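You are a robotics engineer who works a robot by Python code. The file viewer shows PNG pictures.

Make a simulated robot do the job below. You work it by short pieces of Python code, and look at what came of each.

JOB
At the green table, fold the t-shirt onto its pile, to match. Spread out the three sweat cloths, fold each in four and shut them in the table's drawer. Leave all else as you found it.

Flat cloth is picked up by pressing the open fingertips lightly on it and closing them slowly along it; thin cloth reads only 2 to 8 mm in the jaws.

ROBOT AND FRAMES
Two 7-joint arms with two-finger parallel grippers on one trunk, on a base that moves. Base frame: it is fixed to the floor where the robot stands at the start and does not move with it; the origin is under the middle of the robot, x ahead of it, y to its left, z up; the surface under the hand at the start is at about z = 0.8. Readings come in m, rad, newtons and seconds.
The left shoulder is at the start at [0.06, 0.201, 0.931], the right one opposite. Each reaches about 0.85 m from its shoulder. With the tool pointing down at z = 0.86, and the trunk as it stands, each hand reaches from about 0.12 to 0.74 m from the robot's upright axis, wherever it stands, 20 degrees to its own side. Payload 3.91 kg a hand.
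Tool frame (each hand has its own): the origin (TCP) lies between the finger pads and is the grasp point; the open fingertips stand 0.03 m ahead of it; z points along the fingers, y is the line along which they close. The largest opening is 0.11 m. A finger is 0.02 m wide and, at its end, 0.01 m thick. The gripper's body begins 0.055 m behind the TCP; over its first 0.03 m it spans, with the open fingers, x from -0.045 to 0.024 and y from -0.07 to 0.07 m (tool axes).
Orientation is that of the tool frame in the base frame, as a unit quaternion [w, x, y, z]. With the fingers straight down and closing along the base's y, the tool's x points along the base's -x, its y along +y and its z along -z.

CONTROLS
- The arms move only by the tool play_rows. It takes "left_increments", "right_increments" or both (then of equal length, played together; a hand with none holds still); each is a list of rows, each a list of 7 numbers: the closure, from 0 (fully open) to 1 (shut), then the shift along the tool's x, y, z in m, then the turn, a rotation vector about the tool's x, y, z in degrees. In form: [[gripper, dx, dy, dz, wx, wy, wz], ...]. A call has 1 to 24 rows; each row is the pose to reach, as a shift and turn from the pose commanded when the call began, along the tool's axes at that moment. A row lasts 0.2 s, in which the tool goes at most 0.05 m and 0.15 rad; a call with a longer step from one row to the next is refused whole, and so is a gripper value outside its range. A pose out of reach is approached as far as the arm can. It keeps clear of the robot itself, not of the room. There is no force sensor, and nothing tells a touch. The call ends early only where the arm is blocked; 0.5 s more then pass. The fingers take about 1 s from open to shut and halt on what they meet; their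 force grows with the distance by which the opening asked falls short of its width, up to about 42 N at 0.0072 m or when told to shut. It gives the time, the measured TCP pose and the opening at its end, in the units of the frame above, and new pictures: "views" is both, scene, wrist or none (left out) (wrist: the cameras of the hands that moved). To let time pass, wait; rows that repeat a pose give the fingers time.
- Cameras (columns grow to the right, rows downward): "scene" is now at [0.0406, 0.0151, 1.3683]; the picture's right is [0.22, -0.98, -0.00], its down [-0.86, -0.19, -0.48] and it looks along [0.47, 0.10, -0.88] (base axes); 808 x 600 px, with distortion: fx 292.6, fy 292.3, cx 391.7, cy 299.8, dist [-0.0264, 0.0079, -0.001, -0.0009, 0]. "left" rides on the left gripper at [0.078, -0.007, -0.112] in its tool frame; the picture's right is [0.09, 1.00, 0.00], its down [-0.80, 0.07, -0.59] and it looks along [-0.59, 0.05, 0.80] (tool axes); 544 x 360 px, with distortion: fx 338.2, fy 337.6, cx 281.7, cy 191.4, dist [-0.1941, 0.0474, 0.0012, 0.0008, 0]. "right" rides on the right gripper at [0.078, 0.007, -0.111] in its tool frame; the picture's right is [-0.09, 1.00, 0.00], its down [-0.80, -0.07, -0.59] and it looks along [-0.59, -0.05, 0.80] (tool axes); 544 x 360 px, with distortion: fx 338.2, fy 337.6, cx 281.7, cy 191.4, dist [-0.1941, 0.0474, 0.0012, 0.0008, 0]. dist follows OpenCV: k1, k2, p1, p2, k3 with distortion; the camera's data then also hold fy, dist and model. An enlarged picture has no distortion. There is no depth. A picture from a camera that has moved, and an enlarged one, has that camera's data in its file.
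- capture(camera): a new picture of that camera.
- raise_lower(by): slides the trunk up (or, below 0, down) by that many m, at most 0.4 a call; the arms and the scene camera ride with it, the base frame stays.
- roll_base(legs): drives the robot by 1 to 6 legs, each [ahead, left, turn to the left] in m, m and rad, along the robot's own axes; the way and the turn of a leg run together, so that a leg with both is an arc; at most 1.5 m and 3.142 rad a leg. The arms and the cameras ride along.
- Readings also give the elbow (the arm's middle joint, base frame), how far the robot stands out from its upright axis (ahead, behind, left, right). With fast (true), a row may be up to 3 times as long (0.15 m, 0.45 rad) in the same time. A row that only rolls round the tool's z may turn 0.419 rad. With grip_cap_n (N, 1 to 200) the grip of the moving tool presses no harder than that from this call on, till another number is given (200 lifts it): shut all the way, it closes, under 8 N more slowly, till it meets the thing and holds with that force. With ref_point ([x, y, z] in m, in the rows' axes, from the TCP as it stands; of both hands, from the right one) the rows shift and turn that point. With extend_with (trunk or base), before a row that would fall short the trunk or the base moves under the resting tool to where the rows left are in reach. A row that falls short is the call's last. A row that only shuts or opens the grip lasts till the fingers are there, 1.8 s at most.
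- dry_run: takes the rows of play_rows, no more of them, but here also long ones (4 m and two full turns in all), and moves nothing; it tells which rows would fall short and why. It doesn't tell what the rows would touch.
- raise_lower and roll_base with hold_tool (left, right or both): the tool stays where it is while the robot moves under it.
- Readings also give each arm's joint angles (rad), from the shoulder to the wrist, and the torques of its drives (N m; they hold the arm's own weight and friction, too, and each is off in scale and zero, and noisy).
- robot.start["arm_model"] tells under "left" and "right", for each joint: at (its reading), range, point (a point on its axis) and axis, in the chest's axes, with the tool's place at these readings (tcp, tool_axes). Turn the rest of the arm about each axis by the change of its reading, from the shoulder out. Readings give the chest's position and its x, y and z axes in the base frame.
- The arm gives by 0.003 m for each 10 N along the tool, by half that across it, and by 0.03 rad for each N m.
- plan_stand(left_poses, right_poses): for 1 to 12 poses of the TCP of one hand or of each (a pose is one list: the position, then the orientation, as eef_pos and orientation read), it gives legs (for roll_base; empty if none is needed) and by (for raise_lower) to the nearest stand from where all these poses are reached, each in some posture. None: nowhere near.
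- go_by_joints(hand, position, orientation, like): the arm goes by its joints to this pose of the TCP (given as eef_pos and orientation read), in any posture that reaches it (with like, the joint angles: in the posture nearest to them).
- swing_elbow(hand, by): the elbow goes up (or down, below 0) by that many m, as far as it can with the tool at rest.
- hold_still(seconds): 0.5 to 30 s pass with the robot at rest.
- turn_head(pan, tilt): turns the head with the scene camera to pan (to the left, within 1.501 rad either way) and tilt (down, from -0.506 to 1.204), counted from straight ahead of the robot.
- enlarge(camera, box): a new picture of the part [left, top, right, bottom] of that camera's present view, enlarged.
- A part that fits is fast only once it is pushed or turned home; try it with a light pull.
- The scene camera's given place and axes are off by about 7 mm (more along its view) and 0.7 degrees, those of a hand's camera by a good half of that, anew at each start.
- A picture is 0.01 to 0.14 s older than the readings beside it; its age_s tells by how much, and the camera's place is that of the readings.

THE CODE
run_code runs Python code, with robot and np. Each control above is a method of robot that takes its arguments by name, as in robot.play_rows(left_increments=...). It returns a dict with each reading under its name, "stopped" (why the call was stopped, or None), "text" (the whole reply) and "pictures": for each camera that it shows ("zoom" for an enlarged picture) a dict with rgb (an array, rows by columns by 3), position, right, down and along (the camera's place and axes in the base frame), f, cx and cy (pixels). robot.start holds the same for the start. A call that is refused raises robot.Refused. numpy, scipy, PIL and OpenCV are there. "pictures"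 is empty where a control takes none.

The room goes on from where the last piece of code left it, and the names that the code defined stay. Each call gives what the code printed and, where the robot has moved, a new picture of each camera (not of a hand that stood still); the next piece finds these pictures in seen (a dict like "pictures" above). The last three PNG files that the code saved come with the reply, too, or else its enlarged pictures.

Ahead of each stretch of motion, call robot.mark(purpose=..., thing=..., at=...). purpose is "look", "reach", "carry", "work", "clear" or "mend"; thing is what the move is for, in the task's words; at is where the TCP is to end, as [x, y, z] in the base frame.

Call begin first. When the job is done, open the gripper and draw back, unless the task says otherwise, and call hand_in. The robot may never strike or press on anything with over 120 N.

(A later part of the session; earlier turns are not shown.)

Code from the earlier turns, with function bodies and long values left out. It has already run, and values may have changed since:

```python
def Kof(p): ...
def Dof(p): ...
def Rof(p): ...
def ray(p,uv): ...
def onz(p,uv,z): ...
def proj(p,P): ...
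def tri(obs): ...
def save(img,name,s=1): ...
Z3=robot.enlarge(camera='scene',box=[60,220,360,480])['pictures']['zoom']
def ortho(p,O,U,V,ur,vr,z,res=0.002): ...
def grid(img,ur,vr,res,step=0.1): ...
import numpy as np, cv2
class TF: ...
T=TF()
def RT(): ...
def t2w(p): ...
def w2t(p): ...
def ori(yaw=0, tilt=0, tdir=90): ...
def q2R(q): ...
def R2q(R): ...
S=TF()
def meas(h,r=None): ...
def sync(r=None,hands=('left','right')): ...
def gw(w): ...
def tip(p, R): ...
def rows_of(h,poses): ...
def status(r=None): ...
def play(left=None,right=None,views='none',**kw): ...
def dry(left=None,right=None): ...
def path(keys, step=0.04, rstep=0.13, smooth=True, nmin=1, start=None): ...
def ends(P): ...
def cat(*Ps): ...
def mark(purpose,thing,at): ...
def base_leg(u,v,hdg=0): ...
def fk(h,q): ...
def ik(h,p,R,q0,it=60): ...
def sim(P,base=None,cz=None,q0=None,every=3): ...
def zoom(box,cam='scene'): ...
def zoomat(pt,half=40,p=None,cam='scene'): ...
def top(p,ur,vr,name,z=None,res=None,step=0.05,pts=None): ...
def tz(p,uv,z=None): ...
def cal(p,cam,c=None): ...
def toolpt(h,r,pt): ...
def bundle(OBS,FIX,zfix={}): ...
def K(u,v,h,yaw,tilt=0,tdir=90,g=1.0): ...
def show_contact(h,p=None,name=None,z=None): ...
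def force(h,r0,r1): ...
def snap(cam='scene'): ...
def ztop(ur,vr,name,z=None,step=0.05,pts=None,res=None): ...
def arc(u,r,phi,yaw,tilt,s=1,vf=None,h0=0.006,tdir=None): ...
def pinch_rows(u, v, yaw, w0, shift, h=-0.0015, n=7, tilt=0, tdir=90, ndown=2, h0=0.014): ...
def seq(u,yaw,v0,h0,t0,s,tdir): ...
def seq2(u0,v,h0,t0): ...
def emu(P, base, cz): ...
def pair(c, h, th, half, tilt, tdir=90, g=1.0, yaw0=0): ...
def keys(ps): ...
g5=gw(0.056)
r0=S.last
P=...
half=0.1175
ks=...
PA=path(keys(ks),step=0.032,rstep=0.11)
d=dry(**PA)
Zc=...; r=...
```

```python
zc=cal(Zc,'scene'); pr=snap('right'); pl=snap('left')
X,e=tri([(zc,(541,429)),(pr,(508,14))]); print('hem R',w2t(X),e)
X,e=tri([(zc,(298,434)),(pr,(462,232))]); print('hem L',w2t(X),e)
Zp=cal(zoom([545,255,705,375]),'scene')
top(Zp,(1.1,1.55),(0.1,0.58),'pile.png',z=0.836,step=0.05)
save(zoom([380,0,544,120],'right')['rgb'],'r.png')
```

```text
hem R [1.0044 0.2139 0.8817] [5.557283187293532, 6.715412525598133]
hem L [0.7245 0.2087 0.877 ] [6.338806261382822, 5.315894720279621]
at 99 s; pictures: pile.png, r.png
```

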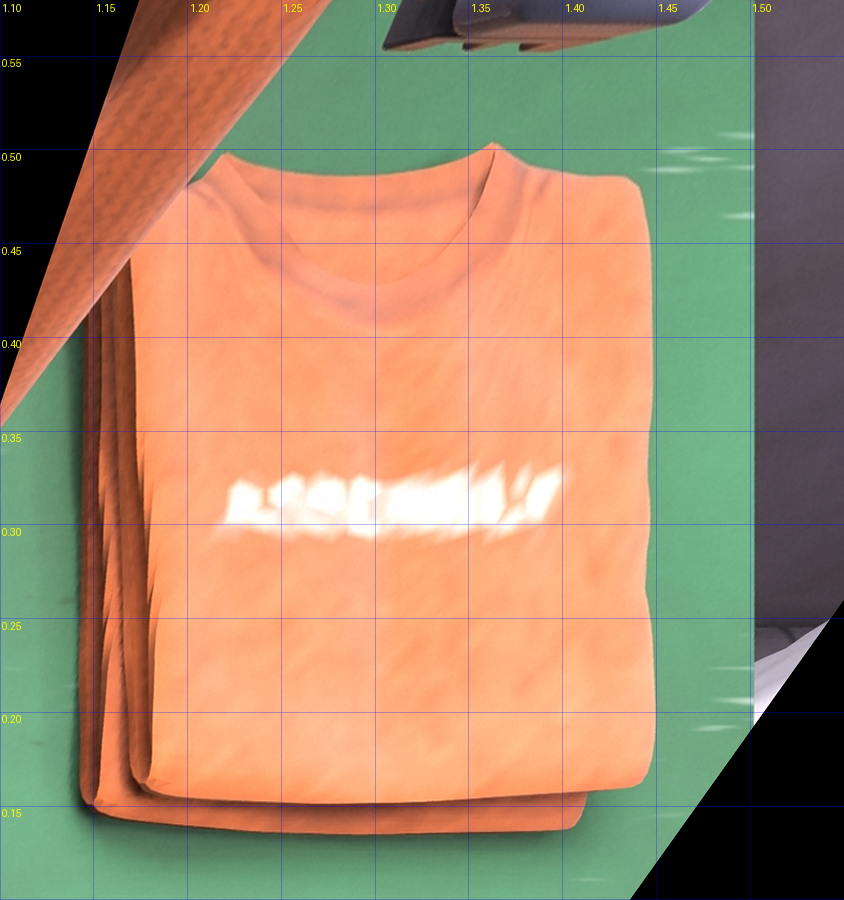

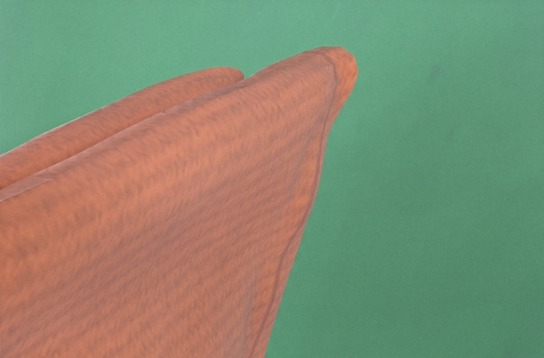

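```python
r=robot.roll_base(legs=[base_leg(1.05,-0.262,0)]); sync(r); status()
Zc=zoom([380,170,680,400])
```

```text
left tcp [1.1943 0.2673 1.187 ] err mm [0. 0. 0.] deg 0.0 open 0.0082 q [-1.15  0.8  -0.5   1.24 -0.51  0.91  2.54] tau [-3.63, -14.88, -1.42, -9.89, -0.47, -0.29]
right tcp [1.4288 0.2648 1.1872] err mm [0. 0. 0.] deg 0.0 open 0.0082 q [-0.48  0.11 -0.75  1.63 -0.03  0.63 -1.92] tau [-2.58, -3.83, 2.05, -7.47, 0.06, -0.91]
base uv [ 1.0582 -0.2619] hdg -0.4 chest z 1.0901 t 102.5 stopped None
at 103 s; pictures: scene, right, left, 154_zoom.png
```

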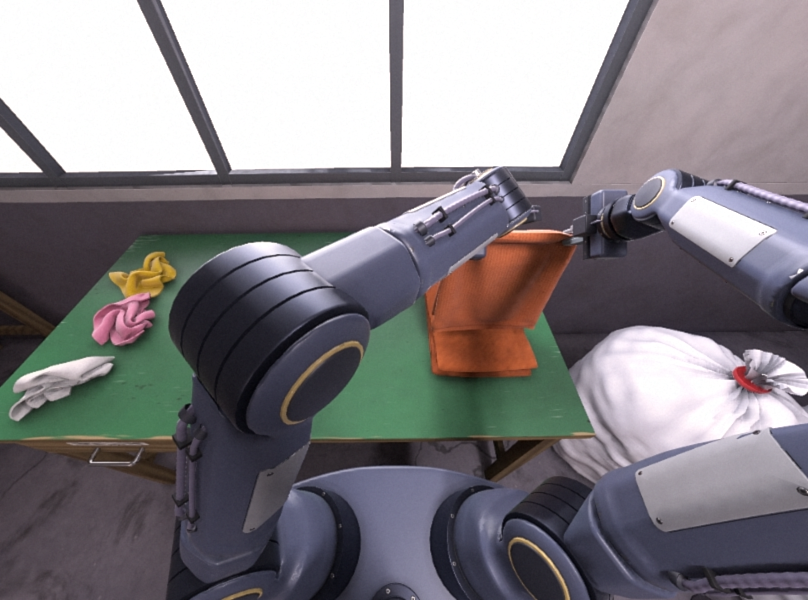

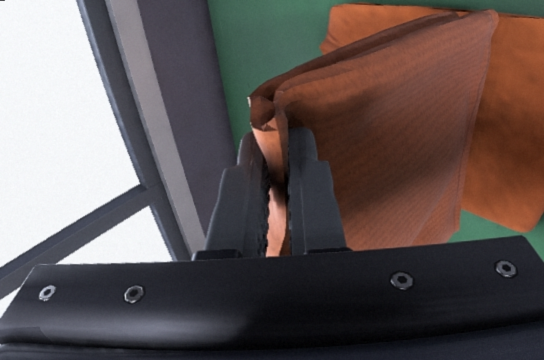

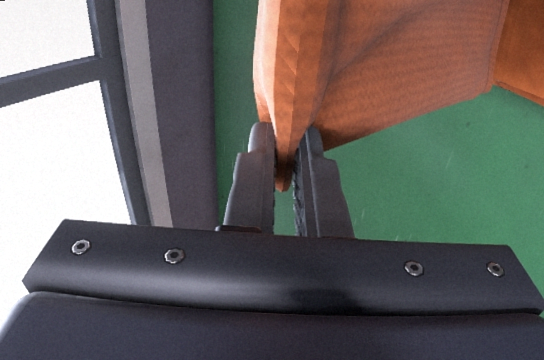

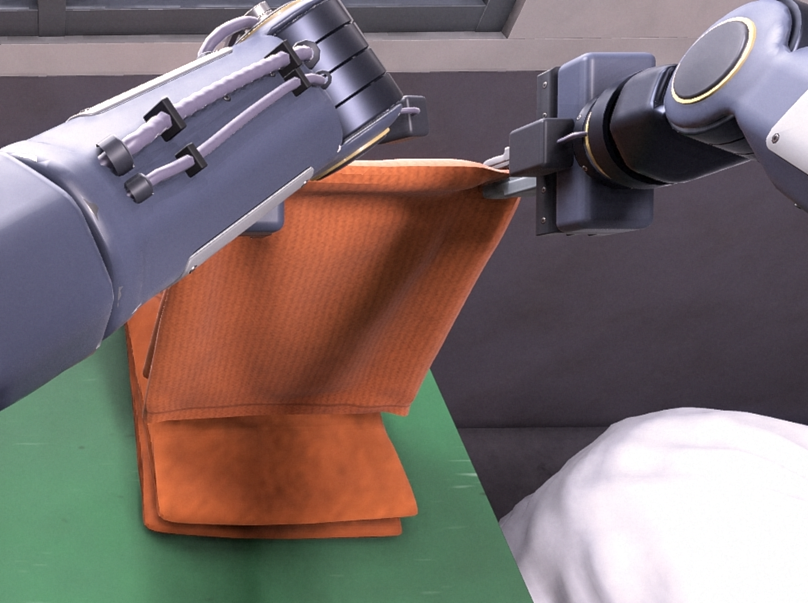

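```python
uc=1.304
ks=[pair((uc,0.42),0.365,90,half,54),pair((uc,0.535),0.35,90,half,66),pair((uc,0.548),0.315,90,half,68),pair((uc,0.53),0.298,90,half,67),pair((uc,0.47),0.283,90,half,60),pair((uc,0.36),0.20,90,half,50),pair((uc,0.27),0.12,90,half,42),pair((uc,0.225),0.08,90,half,38)]
PB=path(keys(ks),step=0.025,rstep=0.1); print(len(PB['left']))
sim(PB,every=6)
d=dry(**PB)
if 'every row is in reach' in d['text']:
    mark('carry','t-shirt',[1.187,0.19,0.885])
    r=play(**PB); status()
    Zc=zoom([400,240,620,410])
```

```text
28
left 0 [1.192 0.291 1.187] [-1.1   0.85 -0.5   1.17 -0.51  0.88  2.52] elbow [ 0.99 -0.09  1.38] 
left 6 [1.186 0.434 1.18 ] [-0.86  1.12 -0.53  0.77 -0.55  0.72  2.48] elbow [ 1.03 -0.01  1.31] 
left 12 [1.186 0.498 1.108] [-0.77  1.36 -0.66  0.64 -0.63  0.51  2.68] elbow [1.05 0.03 1.24] 
left 18 [1.186 0.37  1.048] [-1.04  1.17 -0.68  1.23 -0.62  0.43  2.81] elbow [ 1.06 -0.05  1.31] 
left 24 [1.186 0.261 0.952] [-1.21  1.2  -0.68  1.56 -0.55  0.31  2.95] elbow [ 1.09 -0.09  1.31] 
left 27 [1.186 0.207 0.904] [-1.29  1.26 -0.67  1.68 -0.43  0.24  2.95] elbow [ 1.11 -0.12  1.3 ] 
right 0 [1.427 0.289 1.187] [-0.42  0.2  -0.73  1.58  0.11  0.59 -2.02] elbow [ 1.35 -0.15  1.41] 
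right 6 [1.422 0.434 1.18 ] [-0.1   0.55 -0.44  1.23  0.49  0.39 -2.28] elbow [ 1.34 -0.03  1.37] 
right 12 [1.422 0.498 1.108] [ 0.23  0.76  0.03  1.13  0.64  0.09 -2.64] elbow [1.4  0.02 1.3 ] 
right 18 [1.422 0.37  1.048] [ 0.29  0.51  0.01  1.62  0.63  0.05 -2.66] elbow [ 1.41 -0.05  1.35] 
right 24 [1.422 0.261 0.952] [ 0.64  0.49  0.28  1.95  0.54 -0.11 -2.72] elbow [ 1.45 -0.08  1.34] 
right 27 [1.422 0.207 0.904] [ 0.81  0.53  0.37  2.08  0.44 -0.2  -2.72] elbow [ 1.48 -0.09  1.32] 
every row is in reach
left tcp [1.1868 0.2067 0.9037] err mm [0.3 0.2 0.1] deg 0.2 open 0.008 q [-1.35  1.29 -0.75  1.7  -0.11  0.21  2.68] tau [-2.91, -16.69, -4.02, -5.71, -0.02, -0.1]
right tcp [1.4214 0.2062 0.9041] err mm [-0.1 -0.4  0.5] deg 0.2 open 0.008 q [ 0.74  0.51  0.29  2.1   0.29 -0.19 -2.54] tau [-3.48, -13.01, 3.09, -1.82, -0.04, -0.58]
base uv [ 1.058  -0.2619] hdg -0.4 chest z 1.0904 t 111.5 stopped None
at 112 s; pictures: scene, right, left, 159_zoom.png
```

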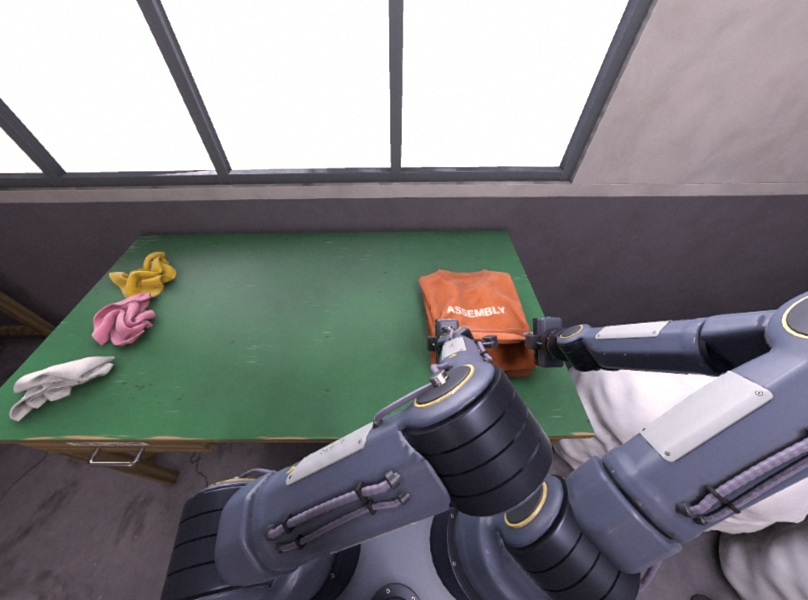

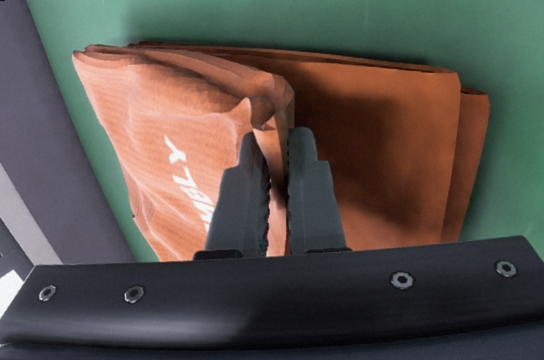

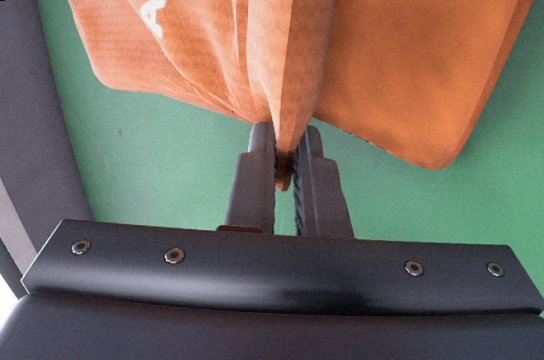

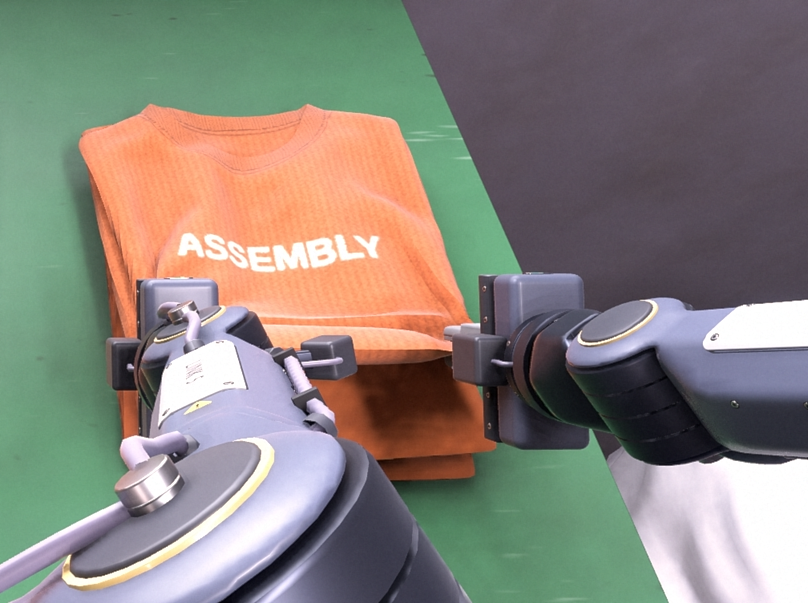

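```python
top(cal(Zc,'scene'),(1.1,1.55),(0.1,0.58),'pile.png',z=0.848,step=0.05)
save(zoom([40,10,330,200],'right')['rgb'],'r.png',1.5)
```

```text
at 112 s; pictures: pile.png, r.png
```

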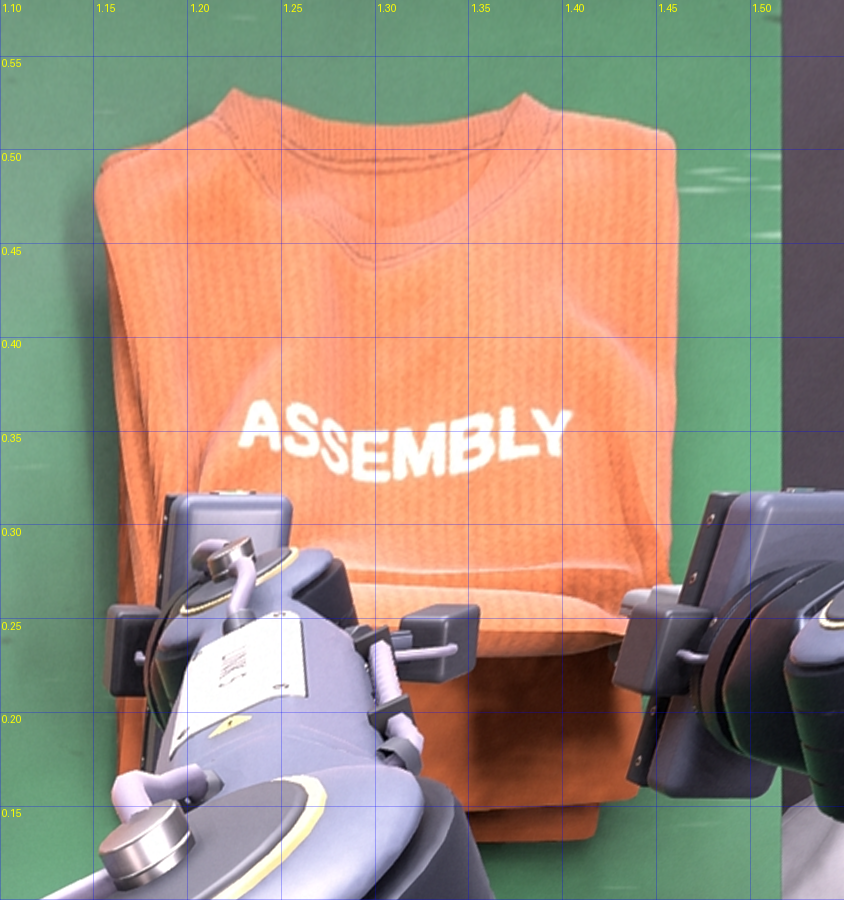

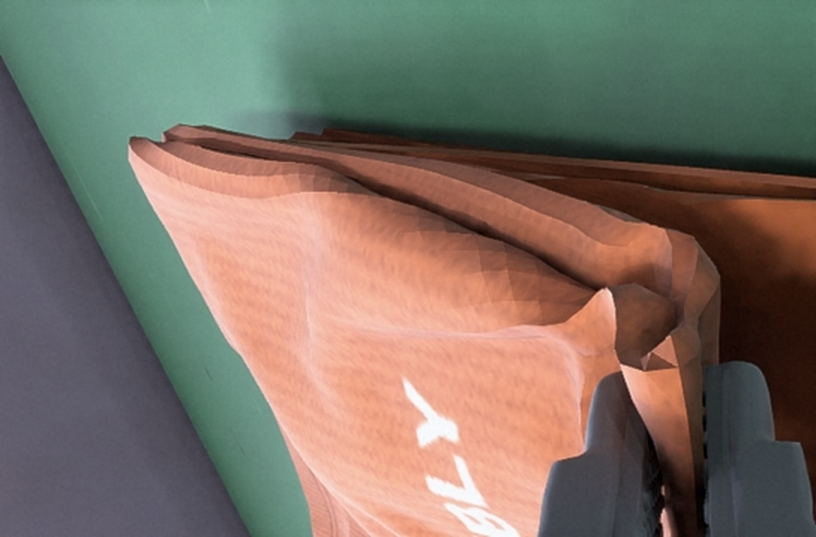

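```python
ks=[pair((uc,0.205),0.066,90,half,39),pair((uc,0.190),0.058,90,half,40)]
PB=path(keys(ks),step=0.012)
rel=[pair((uc,0.190-dv),0.058+dh,90,half,t,g=gw(w)) for dv,dh,t,w in [(0.001,0,40,0.012),(0.003,0.002,40,0.022),(0.008,0.004,38,0.028),(0.018,0.005,35,0.028),(0.032,0.005,31,0.028),(0.048,0.006,27,0.028),(0.064,0.012,23,0.028),(0.075,0.035,19,0.028)]]
P=cat(PB,keys(rel)); d=dry(**P)
if 'every row is in reach' in d['text']:
    r=play(**PB)
    mark('clear','t-shirt',[1.187,0.105,0.92])
    r=play(**keys(rel)); status()
    Zc=zoom([400,240,620,410]); top(cal(Zc,'scene'),(1.1,1.55),(0.1,0.58),'pile.png',z=0.852,step=0.05)
```

```text
every row is in reach
left tcp [1.1862 0.1052 0.9216] err mm [-0.3 -0.   0.2] deg 0.3 open 0.0281 q [-1.35  1.05 -0.58  1.8   0.07  0.48  2.46] tau [-2.66, -14.56, -2.39, -6.53, -0.03, -0.11]
right tcp [1.4205 0.1048 0.9218] err mm [-1.  -0.5  0.4] deg 0.2 open 0.028 q [ 0.04  0.3  -0.53  2.22  0.16  0.19 -2.31] tau [-3.26, -7.85, 0.77, -2.84, -0.04, -0.43]
base uv [ 1.058  -0.2619] hdg -0.4 chest z 1.0901 t 115.7 stopped None
at 116 s; pictures: scene, right, left, pile.png
```

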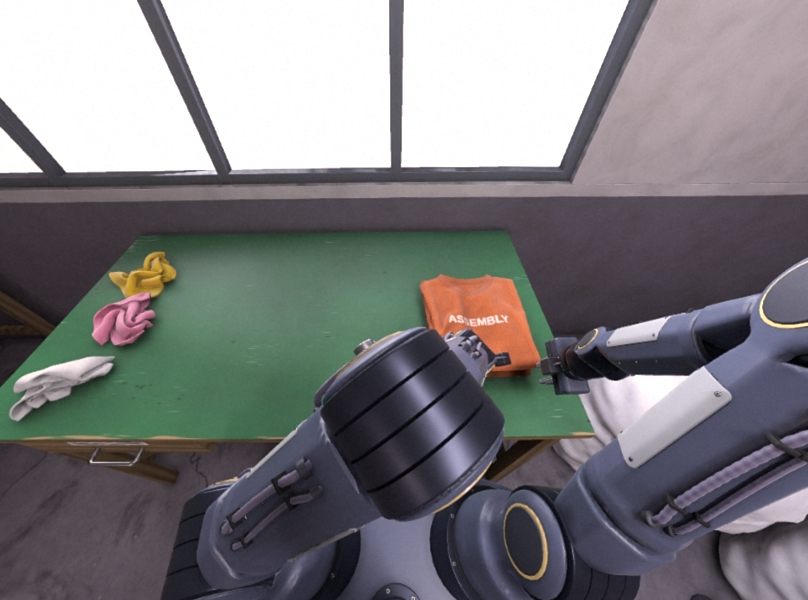

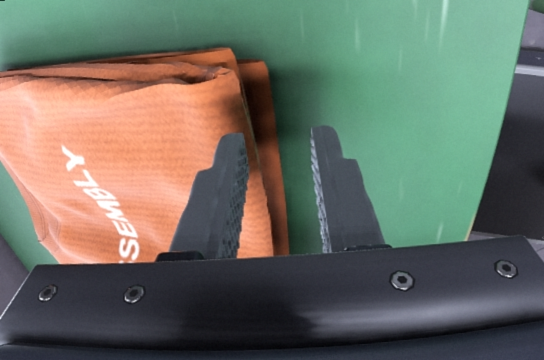

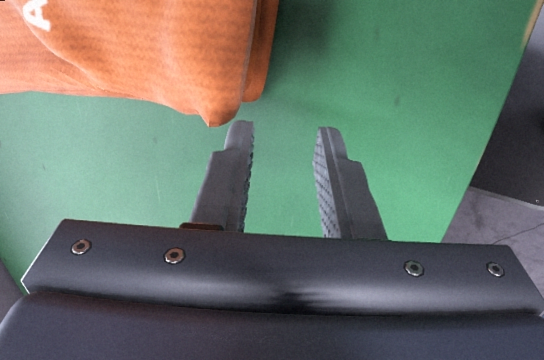

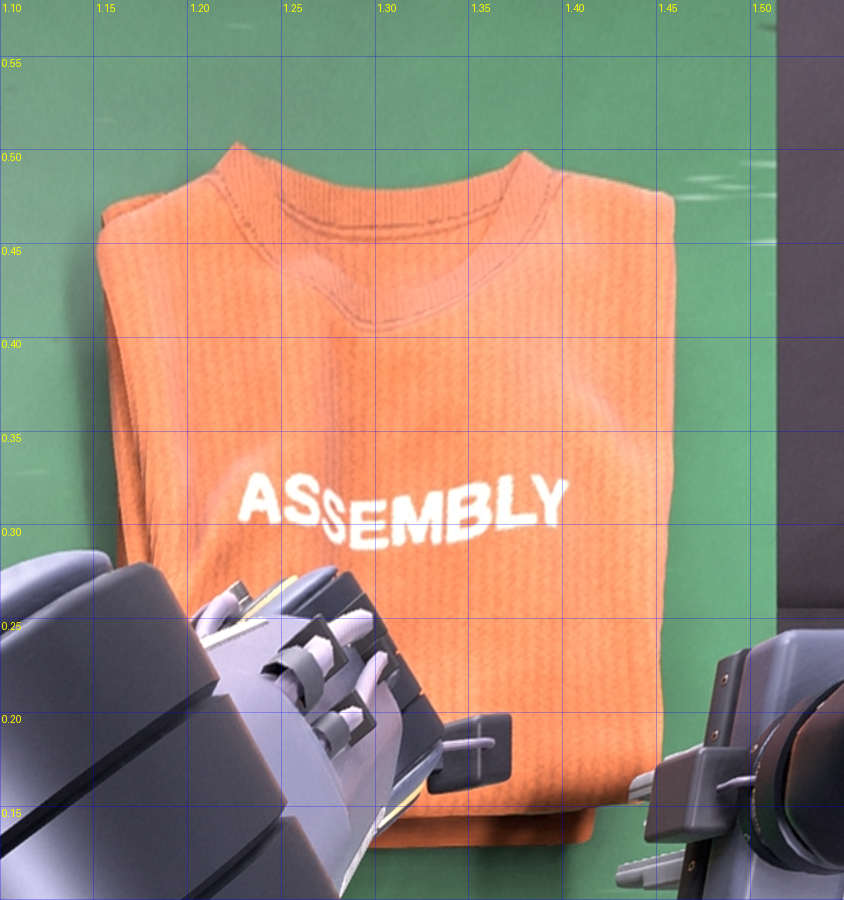

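```python
Zw=zoom([0,335,135,435]); Zy=zoom([75,240,215,350])
```

```text
at 116 s; pictures: 167_zoom.png, 168_zoom.png
```

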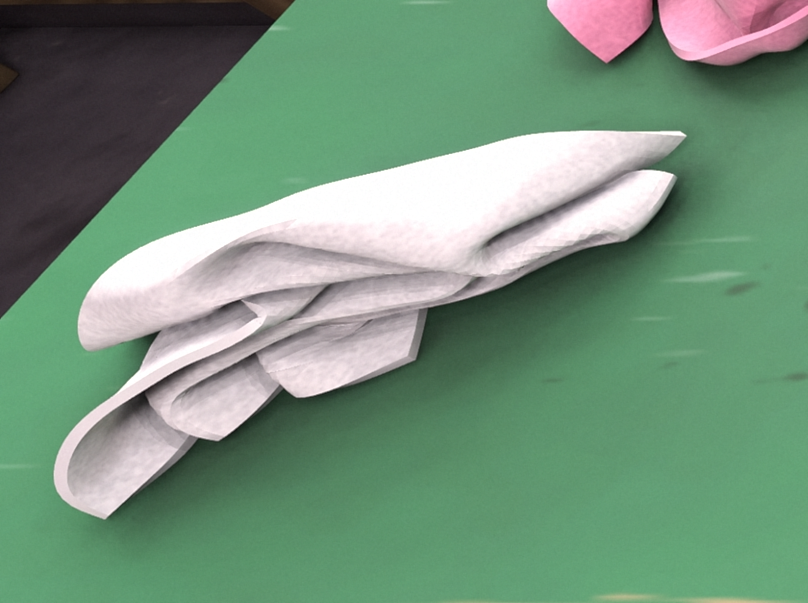

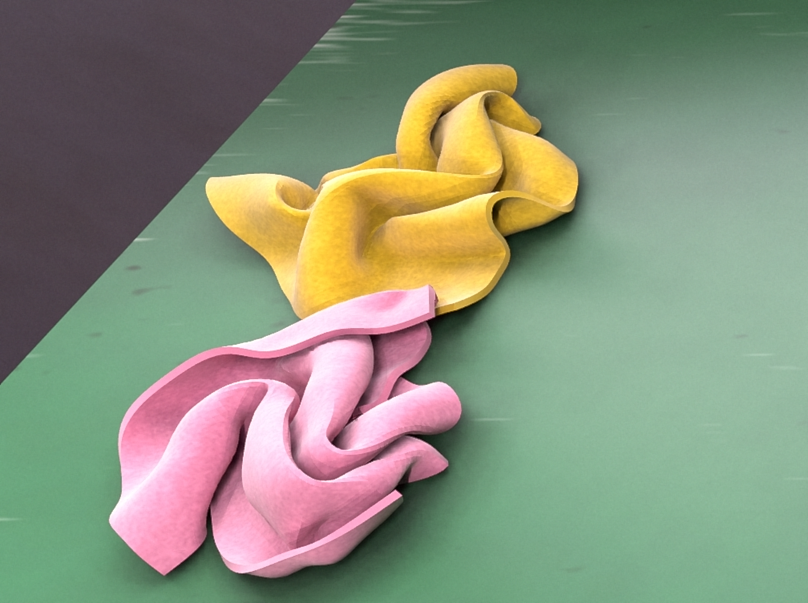

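```python
mark('clear','t-shirt',[0.72,0.12,0.98])
P=path({'left':[K(1.05,0.11,0.14,65,10,90,gw(0.034)),K(0.72,0.12,0.15,0,0,90,gw(0.04))],'right':[K(1.415,0.115,0.13,75,10,90,gw(0.034)),K(1.40,0.12,0.15,45,0,90,gw(0.04))]},step=0.045,rstep=0.14)
d=dry(**P)
if 'every row is in reach' in d['text']:
    r=play(**P); status()
    Zc=zoom([400,250,600,400]); save(Zc['rgb'],'pile2.png')
```

```text
every row is in reach
left tcp [0.7197 0.1207 0.9795] err mm [-0.3  0.7 -0.5] deg 0.4 open 0.0401 q [-0.06  0.28 -0.43  1.97 -0.29  0.81 -0.15] tau [-3.6, -9.07, 1.34, -7.02, 0.14, 0.28]
right tcp [1.3996 0.1195 0.9808] err mm [-0.4 -0.5  0.8] deg 0.3 open 0.04 q [-0.58  0.46 -1.09  1.96  0.12  0.8  -1.29] tau [-2.92, -4.81, 0.07, -4.63, 0.14, -0.17]
base uv [ 1.058  -0.2619] hdg -0.4 chest z 1.0905 t 119.5 stopped None
at 119 s; pictures: scene, right, left, pile2.png
```

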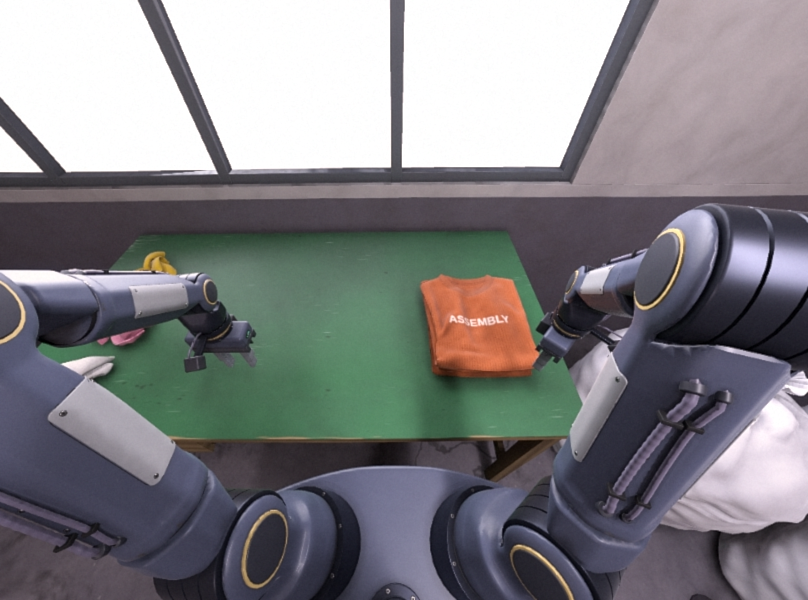

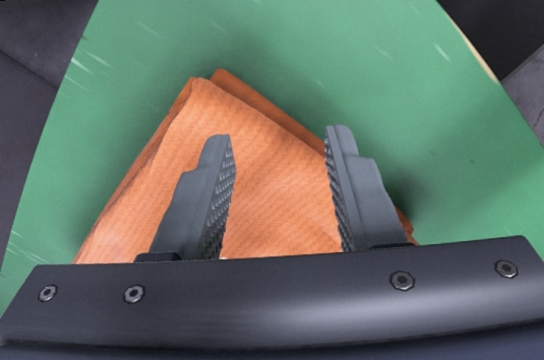

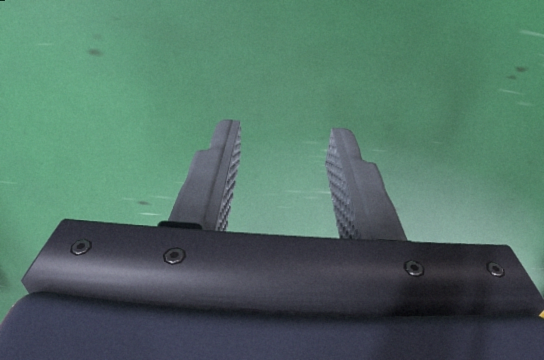

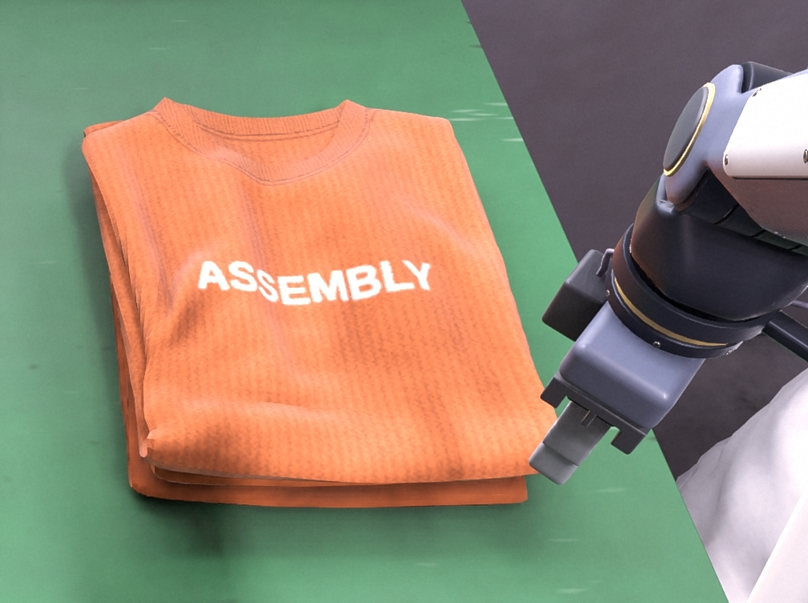

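```python
Zpile2=cal(Zc,'scene')
top(Zpile2,(1.1,1.55),(0.1,0.58),'pile.png',z=0.856,step=0.05)
save(zoom([60,50,430,265],'right')['rgb'],'r.png',1.5)
```

```text
at 119 s; pictures: pile.png, r.png
```

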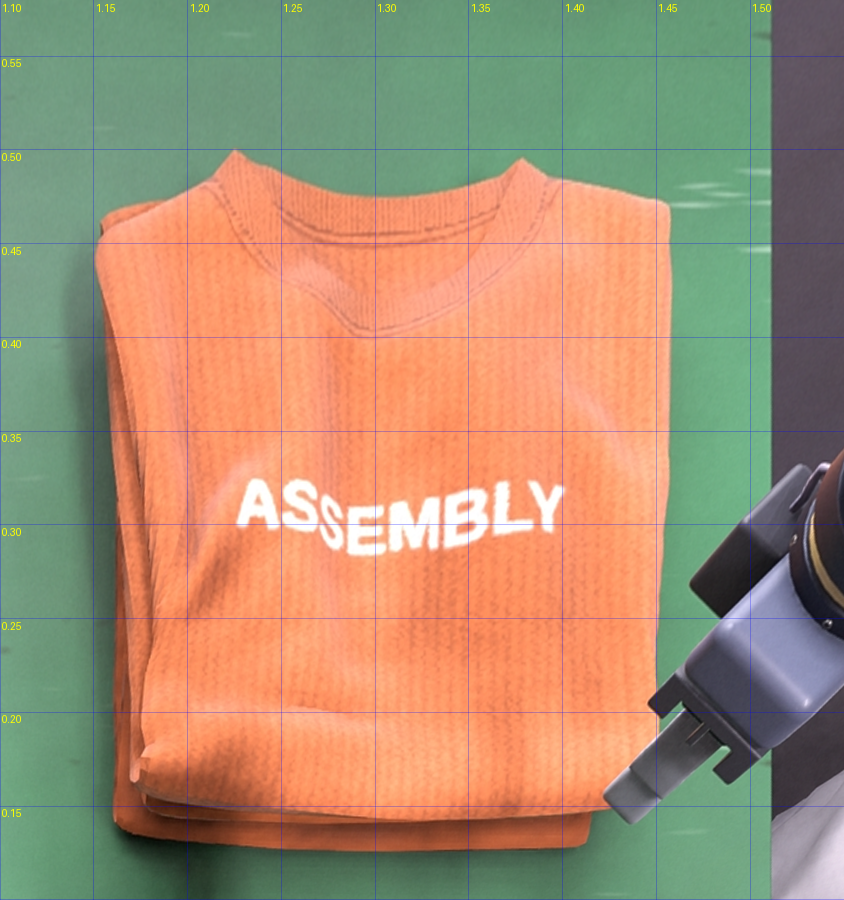

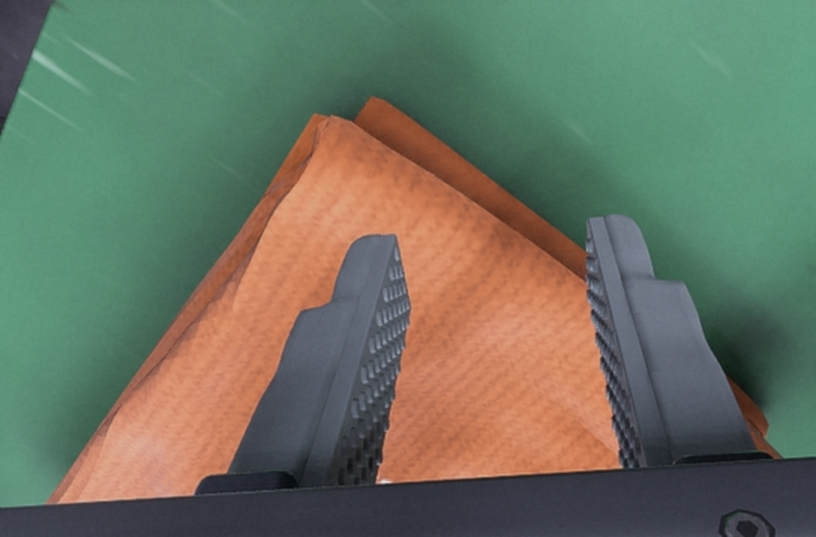

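```python
mark('reach','sweat cloths',[-0.05,0.09,0.98])
r=robot.roll_base(legs=[base_leg(0.30,-0.295,0)]); sync(r); status()
Zw2=zoomat([0.16,0.16,0.81],70); Zp2=zoomat([0.2,0.37,0.81],55); Zy2=zoomat([0.15,0.58,0.81],55)
```

```text
left tcp [-0.0437  0.0868  0.9789] err mm [0. 0. 0.] deg 0.0 open 0.0401 q [-0.06  0.28 -0.43  1.97 -0.29  0.81 -0.15] tau [-3.24, -9.51, 0.94, -6.72, 0.0, 0.17]
right tcp [0.6356 0.0904 0.9802] err mm [0. 0. 0.] deg 0.0 open 0.04 q [-0.58  0.47 -1.08  1.96  0.12  0.8  -1.29] tau [-3.7, -6.32, -0.3, -4.41, -0.09, -0.03]
base uv [ 0.2998 -0.2965] hdg -0.2 chest z 1.0905 t 123.7 stopped None
at 124 s; pictures: scene, right, left, 176_zoom.png, 178_zoom.png, 180_zoom.png
```

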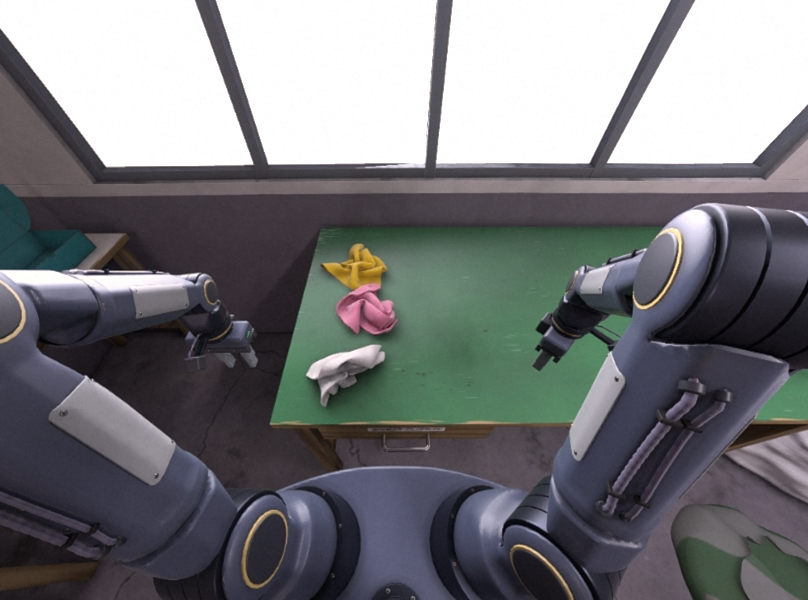

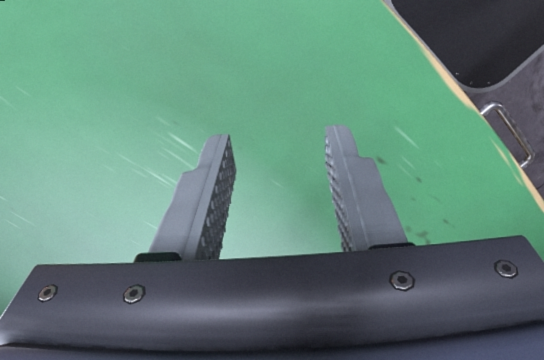

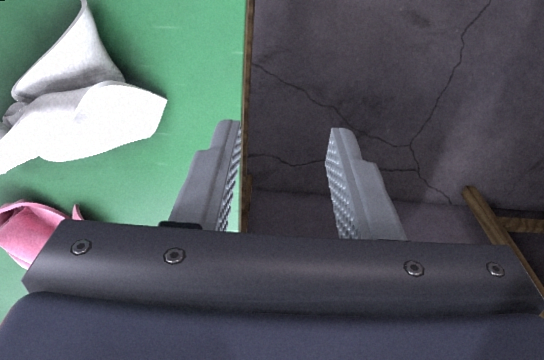

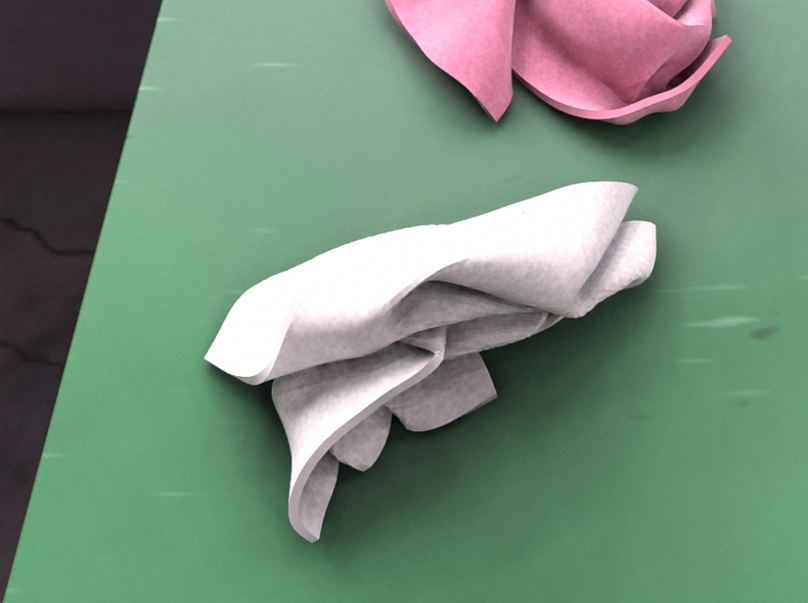

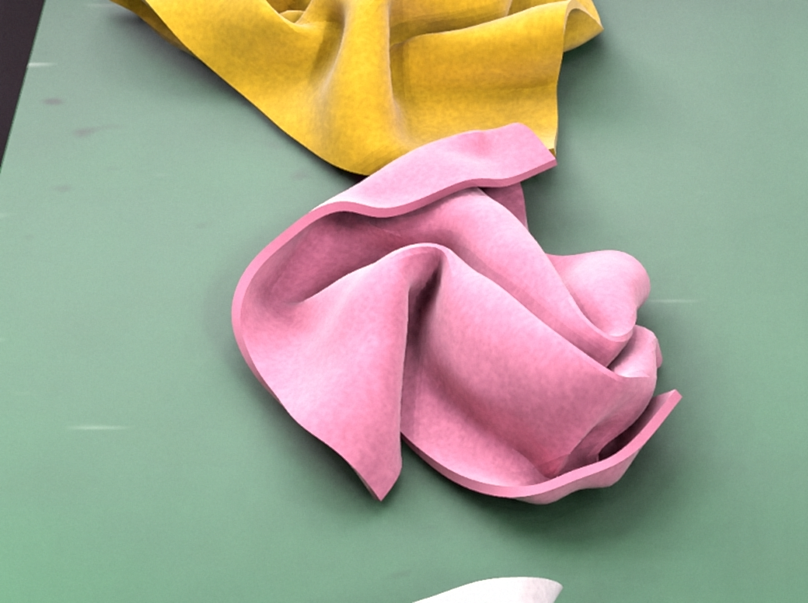

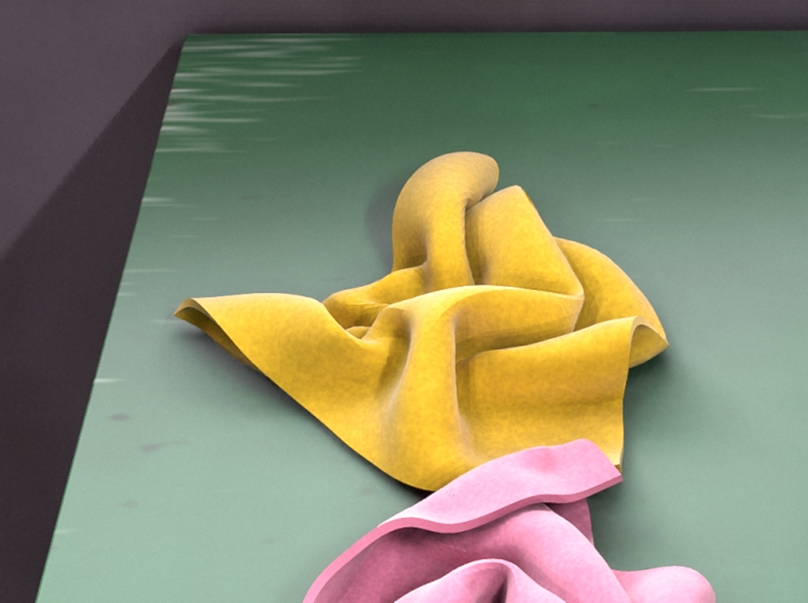

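```python
cs=lambda p:cal(p,'scene')
Lw=snap('left')
def T3(*obs):
    X,e=tri(list(obs)); return w2t(X),np.round(e,1)
print('pinkA',*T3((cs(Zp2),(382,499)),(cs(Zy),(166,574)),(cs(Z3),(295,272))))
print('pinkB',*T3((cs(Zp2),(556,160)),(cs(Zy),(436,315)),(cs(Z3),(368,143))))
print('pinkC',*T3((cs(Zp2),(681,393)),(cs(Zy),(402,494)),(cs(Z3),(414,201))))
print('yelL',*T3((cs(Zy2),(175,313)),(cs(Zy),(206,187)),(cs(Z3),(183,135))))
print('yelR',*T3((cs(Zy2),(621,468)),(cs(Zy),(438,314))))
print('whiteL',*T3((cs(Zw2),(205,358)),(Lw,(167.5,101))))
print('whiteR',*T3((cs(Zw2),(638,187)),(cs(Zw),(686,134)),(cs(Z3),(366,279))))
print('whiteN',*T3((cs(Zw2),(315,541)),(cs(Zw),(106,518))))
print('whiteM',*T3((cs(Zw2),(496,396)),(cs(Zw),(415,359))))
def plen(p,uvs,zs):
    Q=np.array([tz(p,uv,z) for uv,z in zip(uvs,zs)]); return np.linalg.norm(np.diff(Q,axis=0),axis=1).sum()
print('pink AB',plen(cs(Zp2),[(382,499),(300,425),(250,365),(235,310),(262,255),(320,210),(390,212),(470,185),(520,180),(556,160)],[.803,.803,.81,.82,.83,.835,.835,.835,.83,.83]))
print('yel',plen(cs(Zy2),[(175,313),(260,372),(340,440),(420,490),(520,490),(621,468)],[.803]*6))
save(zoom([0,0,200,170],'left')['rgb'],'l.png',1.5)
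top(cs(Zw2),(0.0,0.32),(0.02,0.28),'w.png',z=0.805,step=0.02)
```

```text
pinkA [0.1873 0.2653 0.8026] [1.3 1.7 0.8]
pinkB [0.2568 0.4373 0.822 ] [3.8 2.1 1.5]
pinkC [0.3126 0.3021 0.8248] [3.2 2.5 1.5]
yelL [0.0296 0.5616 0.8124] [1.7 1.6 1.6]
yelR [0.2557 0.4401 0.8227] [6.1 4.6]
whiteL [0.058  0.1318 0.801 ] [0.6 0.3]
whiteR [0.2627 0.2179 0.8111] [2.4 1.1 0.8]
whiteN [0.1246 0.0414 0.8047] [1.9 2.1]
whiteM [0.1983 0.1117 0.799 ] [1.7 1.9]
pink AB 0.2884118074660278
yel 0.2793843389486654
at 124 s; pictures: l.png, w.png
```

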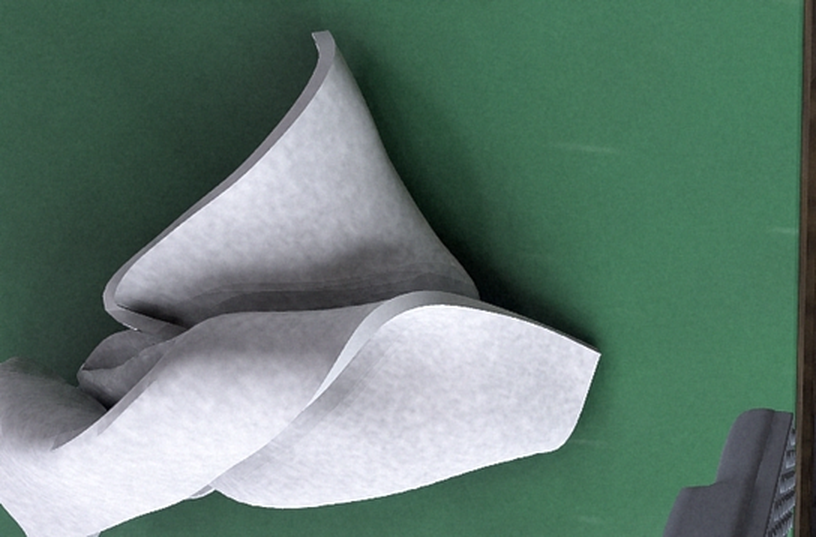

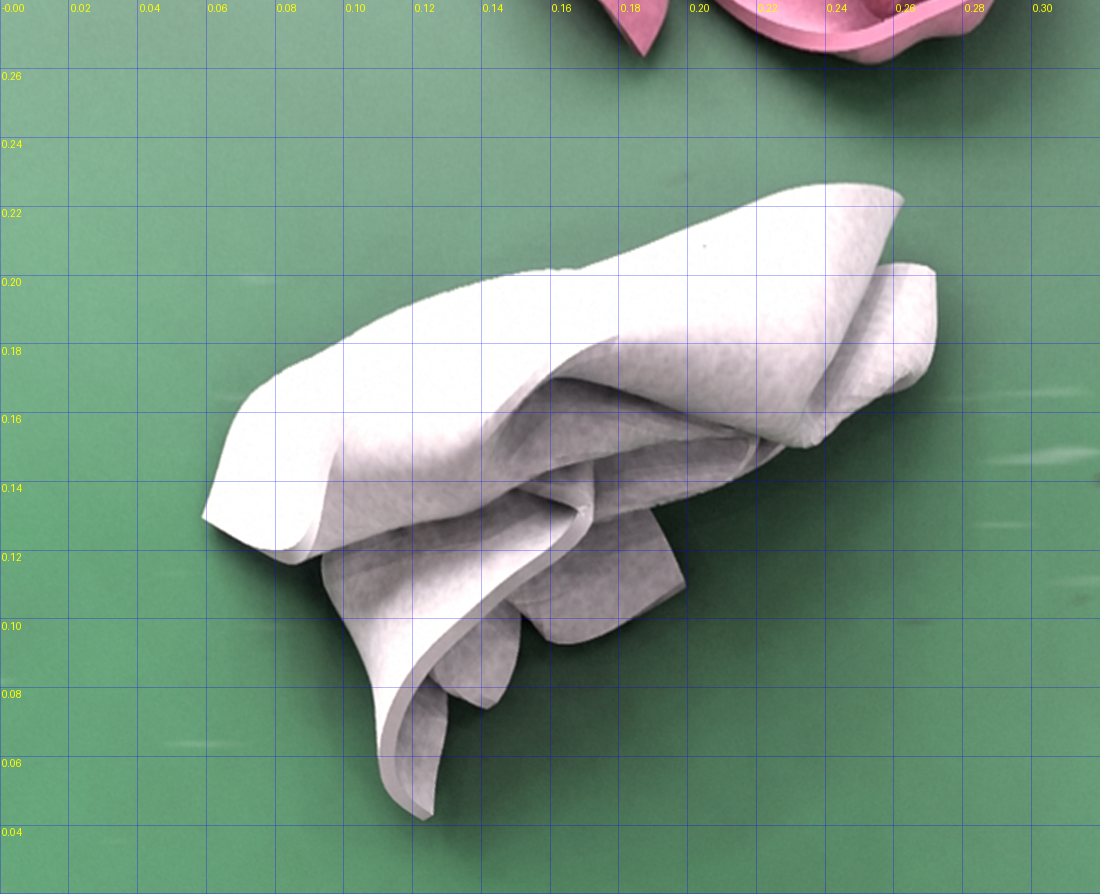

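```python
def dirv(a): return np.array([np.cos(np.radians(a)),np.sin(np.radians(a))])
cW=np.array([0.058,0.132]); aW=22; w0=0.036; c=cW+0.015*dirv(aW)
mark('reach','white sweat cloth: corner',[c[0],c[1],0.87])
P=path({'left':[K(c[0]-0.025,c[1]-0.01,0.085,aW*0.8,g=gw(w0)),K(c[0],c[1],0.045,aW,g=gw(w0))]},step=0.04)
r=play(**P); status()
T.z=0.803
pl=show_contact('left',name='l.png')
print(T3((cs(Zw2),(205,358)),(Lw,(167.5,101))))
```

```text
left tcp [0.0711 0.1367 0.8747] err mm [-0.8 -0.9 -0.3] deg 0.3 open 0.0361 q [-0.25  0.71 -0.42  1.93 -0.16  0.53  0.45] tau [-4.51, -13.5, 0.2, -5.82, 0.04, 0.23]
right tcp [0.6357 0.0902 0.9802] err mm [ 0.1 -0.2  0. ] deg 0.1 open 0.04 q [-0.58  0.46 -1.08  1.96  0.12  0.8  -1.29] tau [-3.68, -5.74, -0.35, -4.52, -0.03, -0.03]
base uv [ 0.2999 -0.2965] hdg -0.2 chest z 1.0905 t 125.9 stopped None
(array([0.058 , 0.1318, 0.801 ]), array([0.6, 0.3]))
at 126 s; pictures: scene, left, l.png
```

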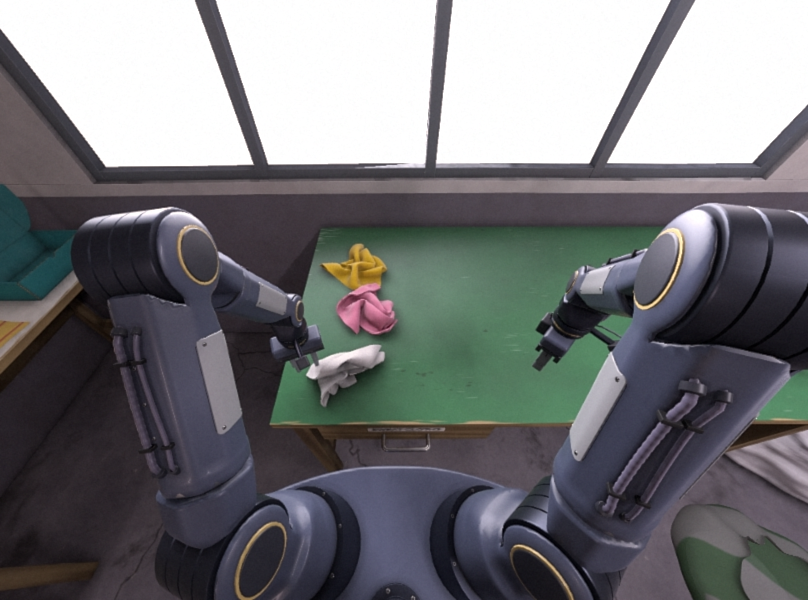

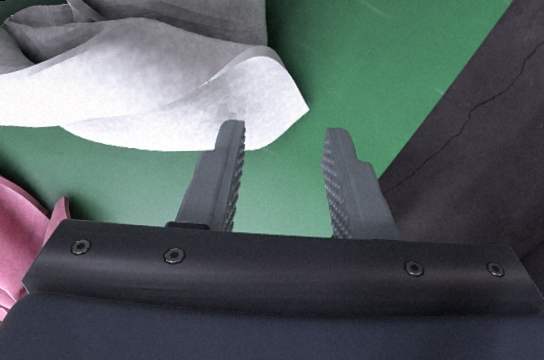

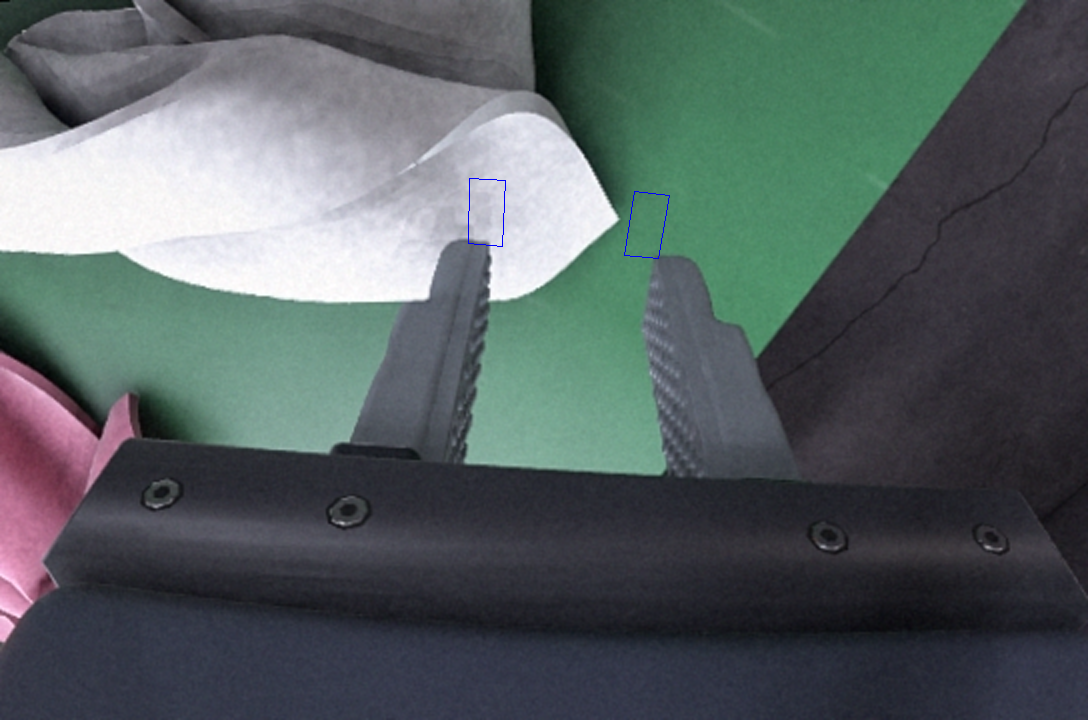

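```python
c=cW+0.018*dirv(aW); r0=S.last
mark('reach','white sweat cloth: corner',[c[0]+0.012,c[1]+0.005,0.83])
r=play(left=pinch_rows(c[0],c[1],aW,w0,0.013*dirv(aW),h=-0.0012,h0=0.045,ndown=3,tilt=2,tdir=aW)); status(); print(force('left',r0,r))
Zl=zoom([170,30,400,200],'left')
```

```text
left tcp [0.0833 0.1429 0.8327] err mm [-2.4 -0.3  3.9] deg 0.3 open 0.0059 q [-0.18  0.82 -0.37  1.91 -0.13  0.4   0.44] tau [-5.06, -10.07, 1.53, -3.27, 0.35, -0.12]
right tcp [0.6356 0.0901 0.9803] err mm [ 0.1 -0.3  0.1] deg 0.1 open 0.04 q [-0.58  0.47 -1.08  1.96  0.12  0.8  -1.29] tau [-3.55, -5.6, -0.41, -4.14, -0.02, -0.03]
base uv [ 0.2999 -0.2965] hdg -0.2 chest z 1.0906 t 128.6 stopped None
[-0.4886  4.1828 10.3619]
at 129 s; pictures: scene, left, 188_zoom.png
```

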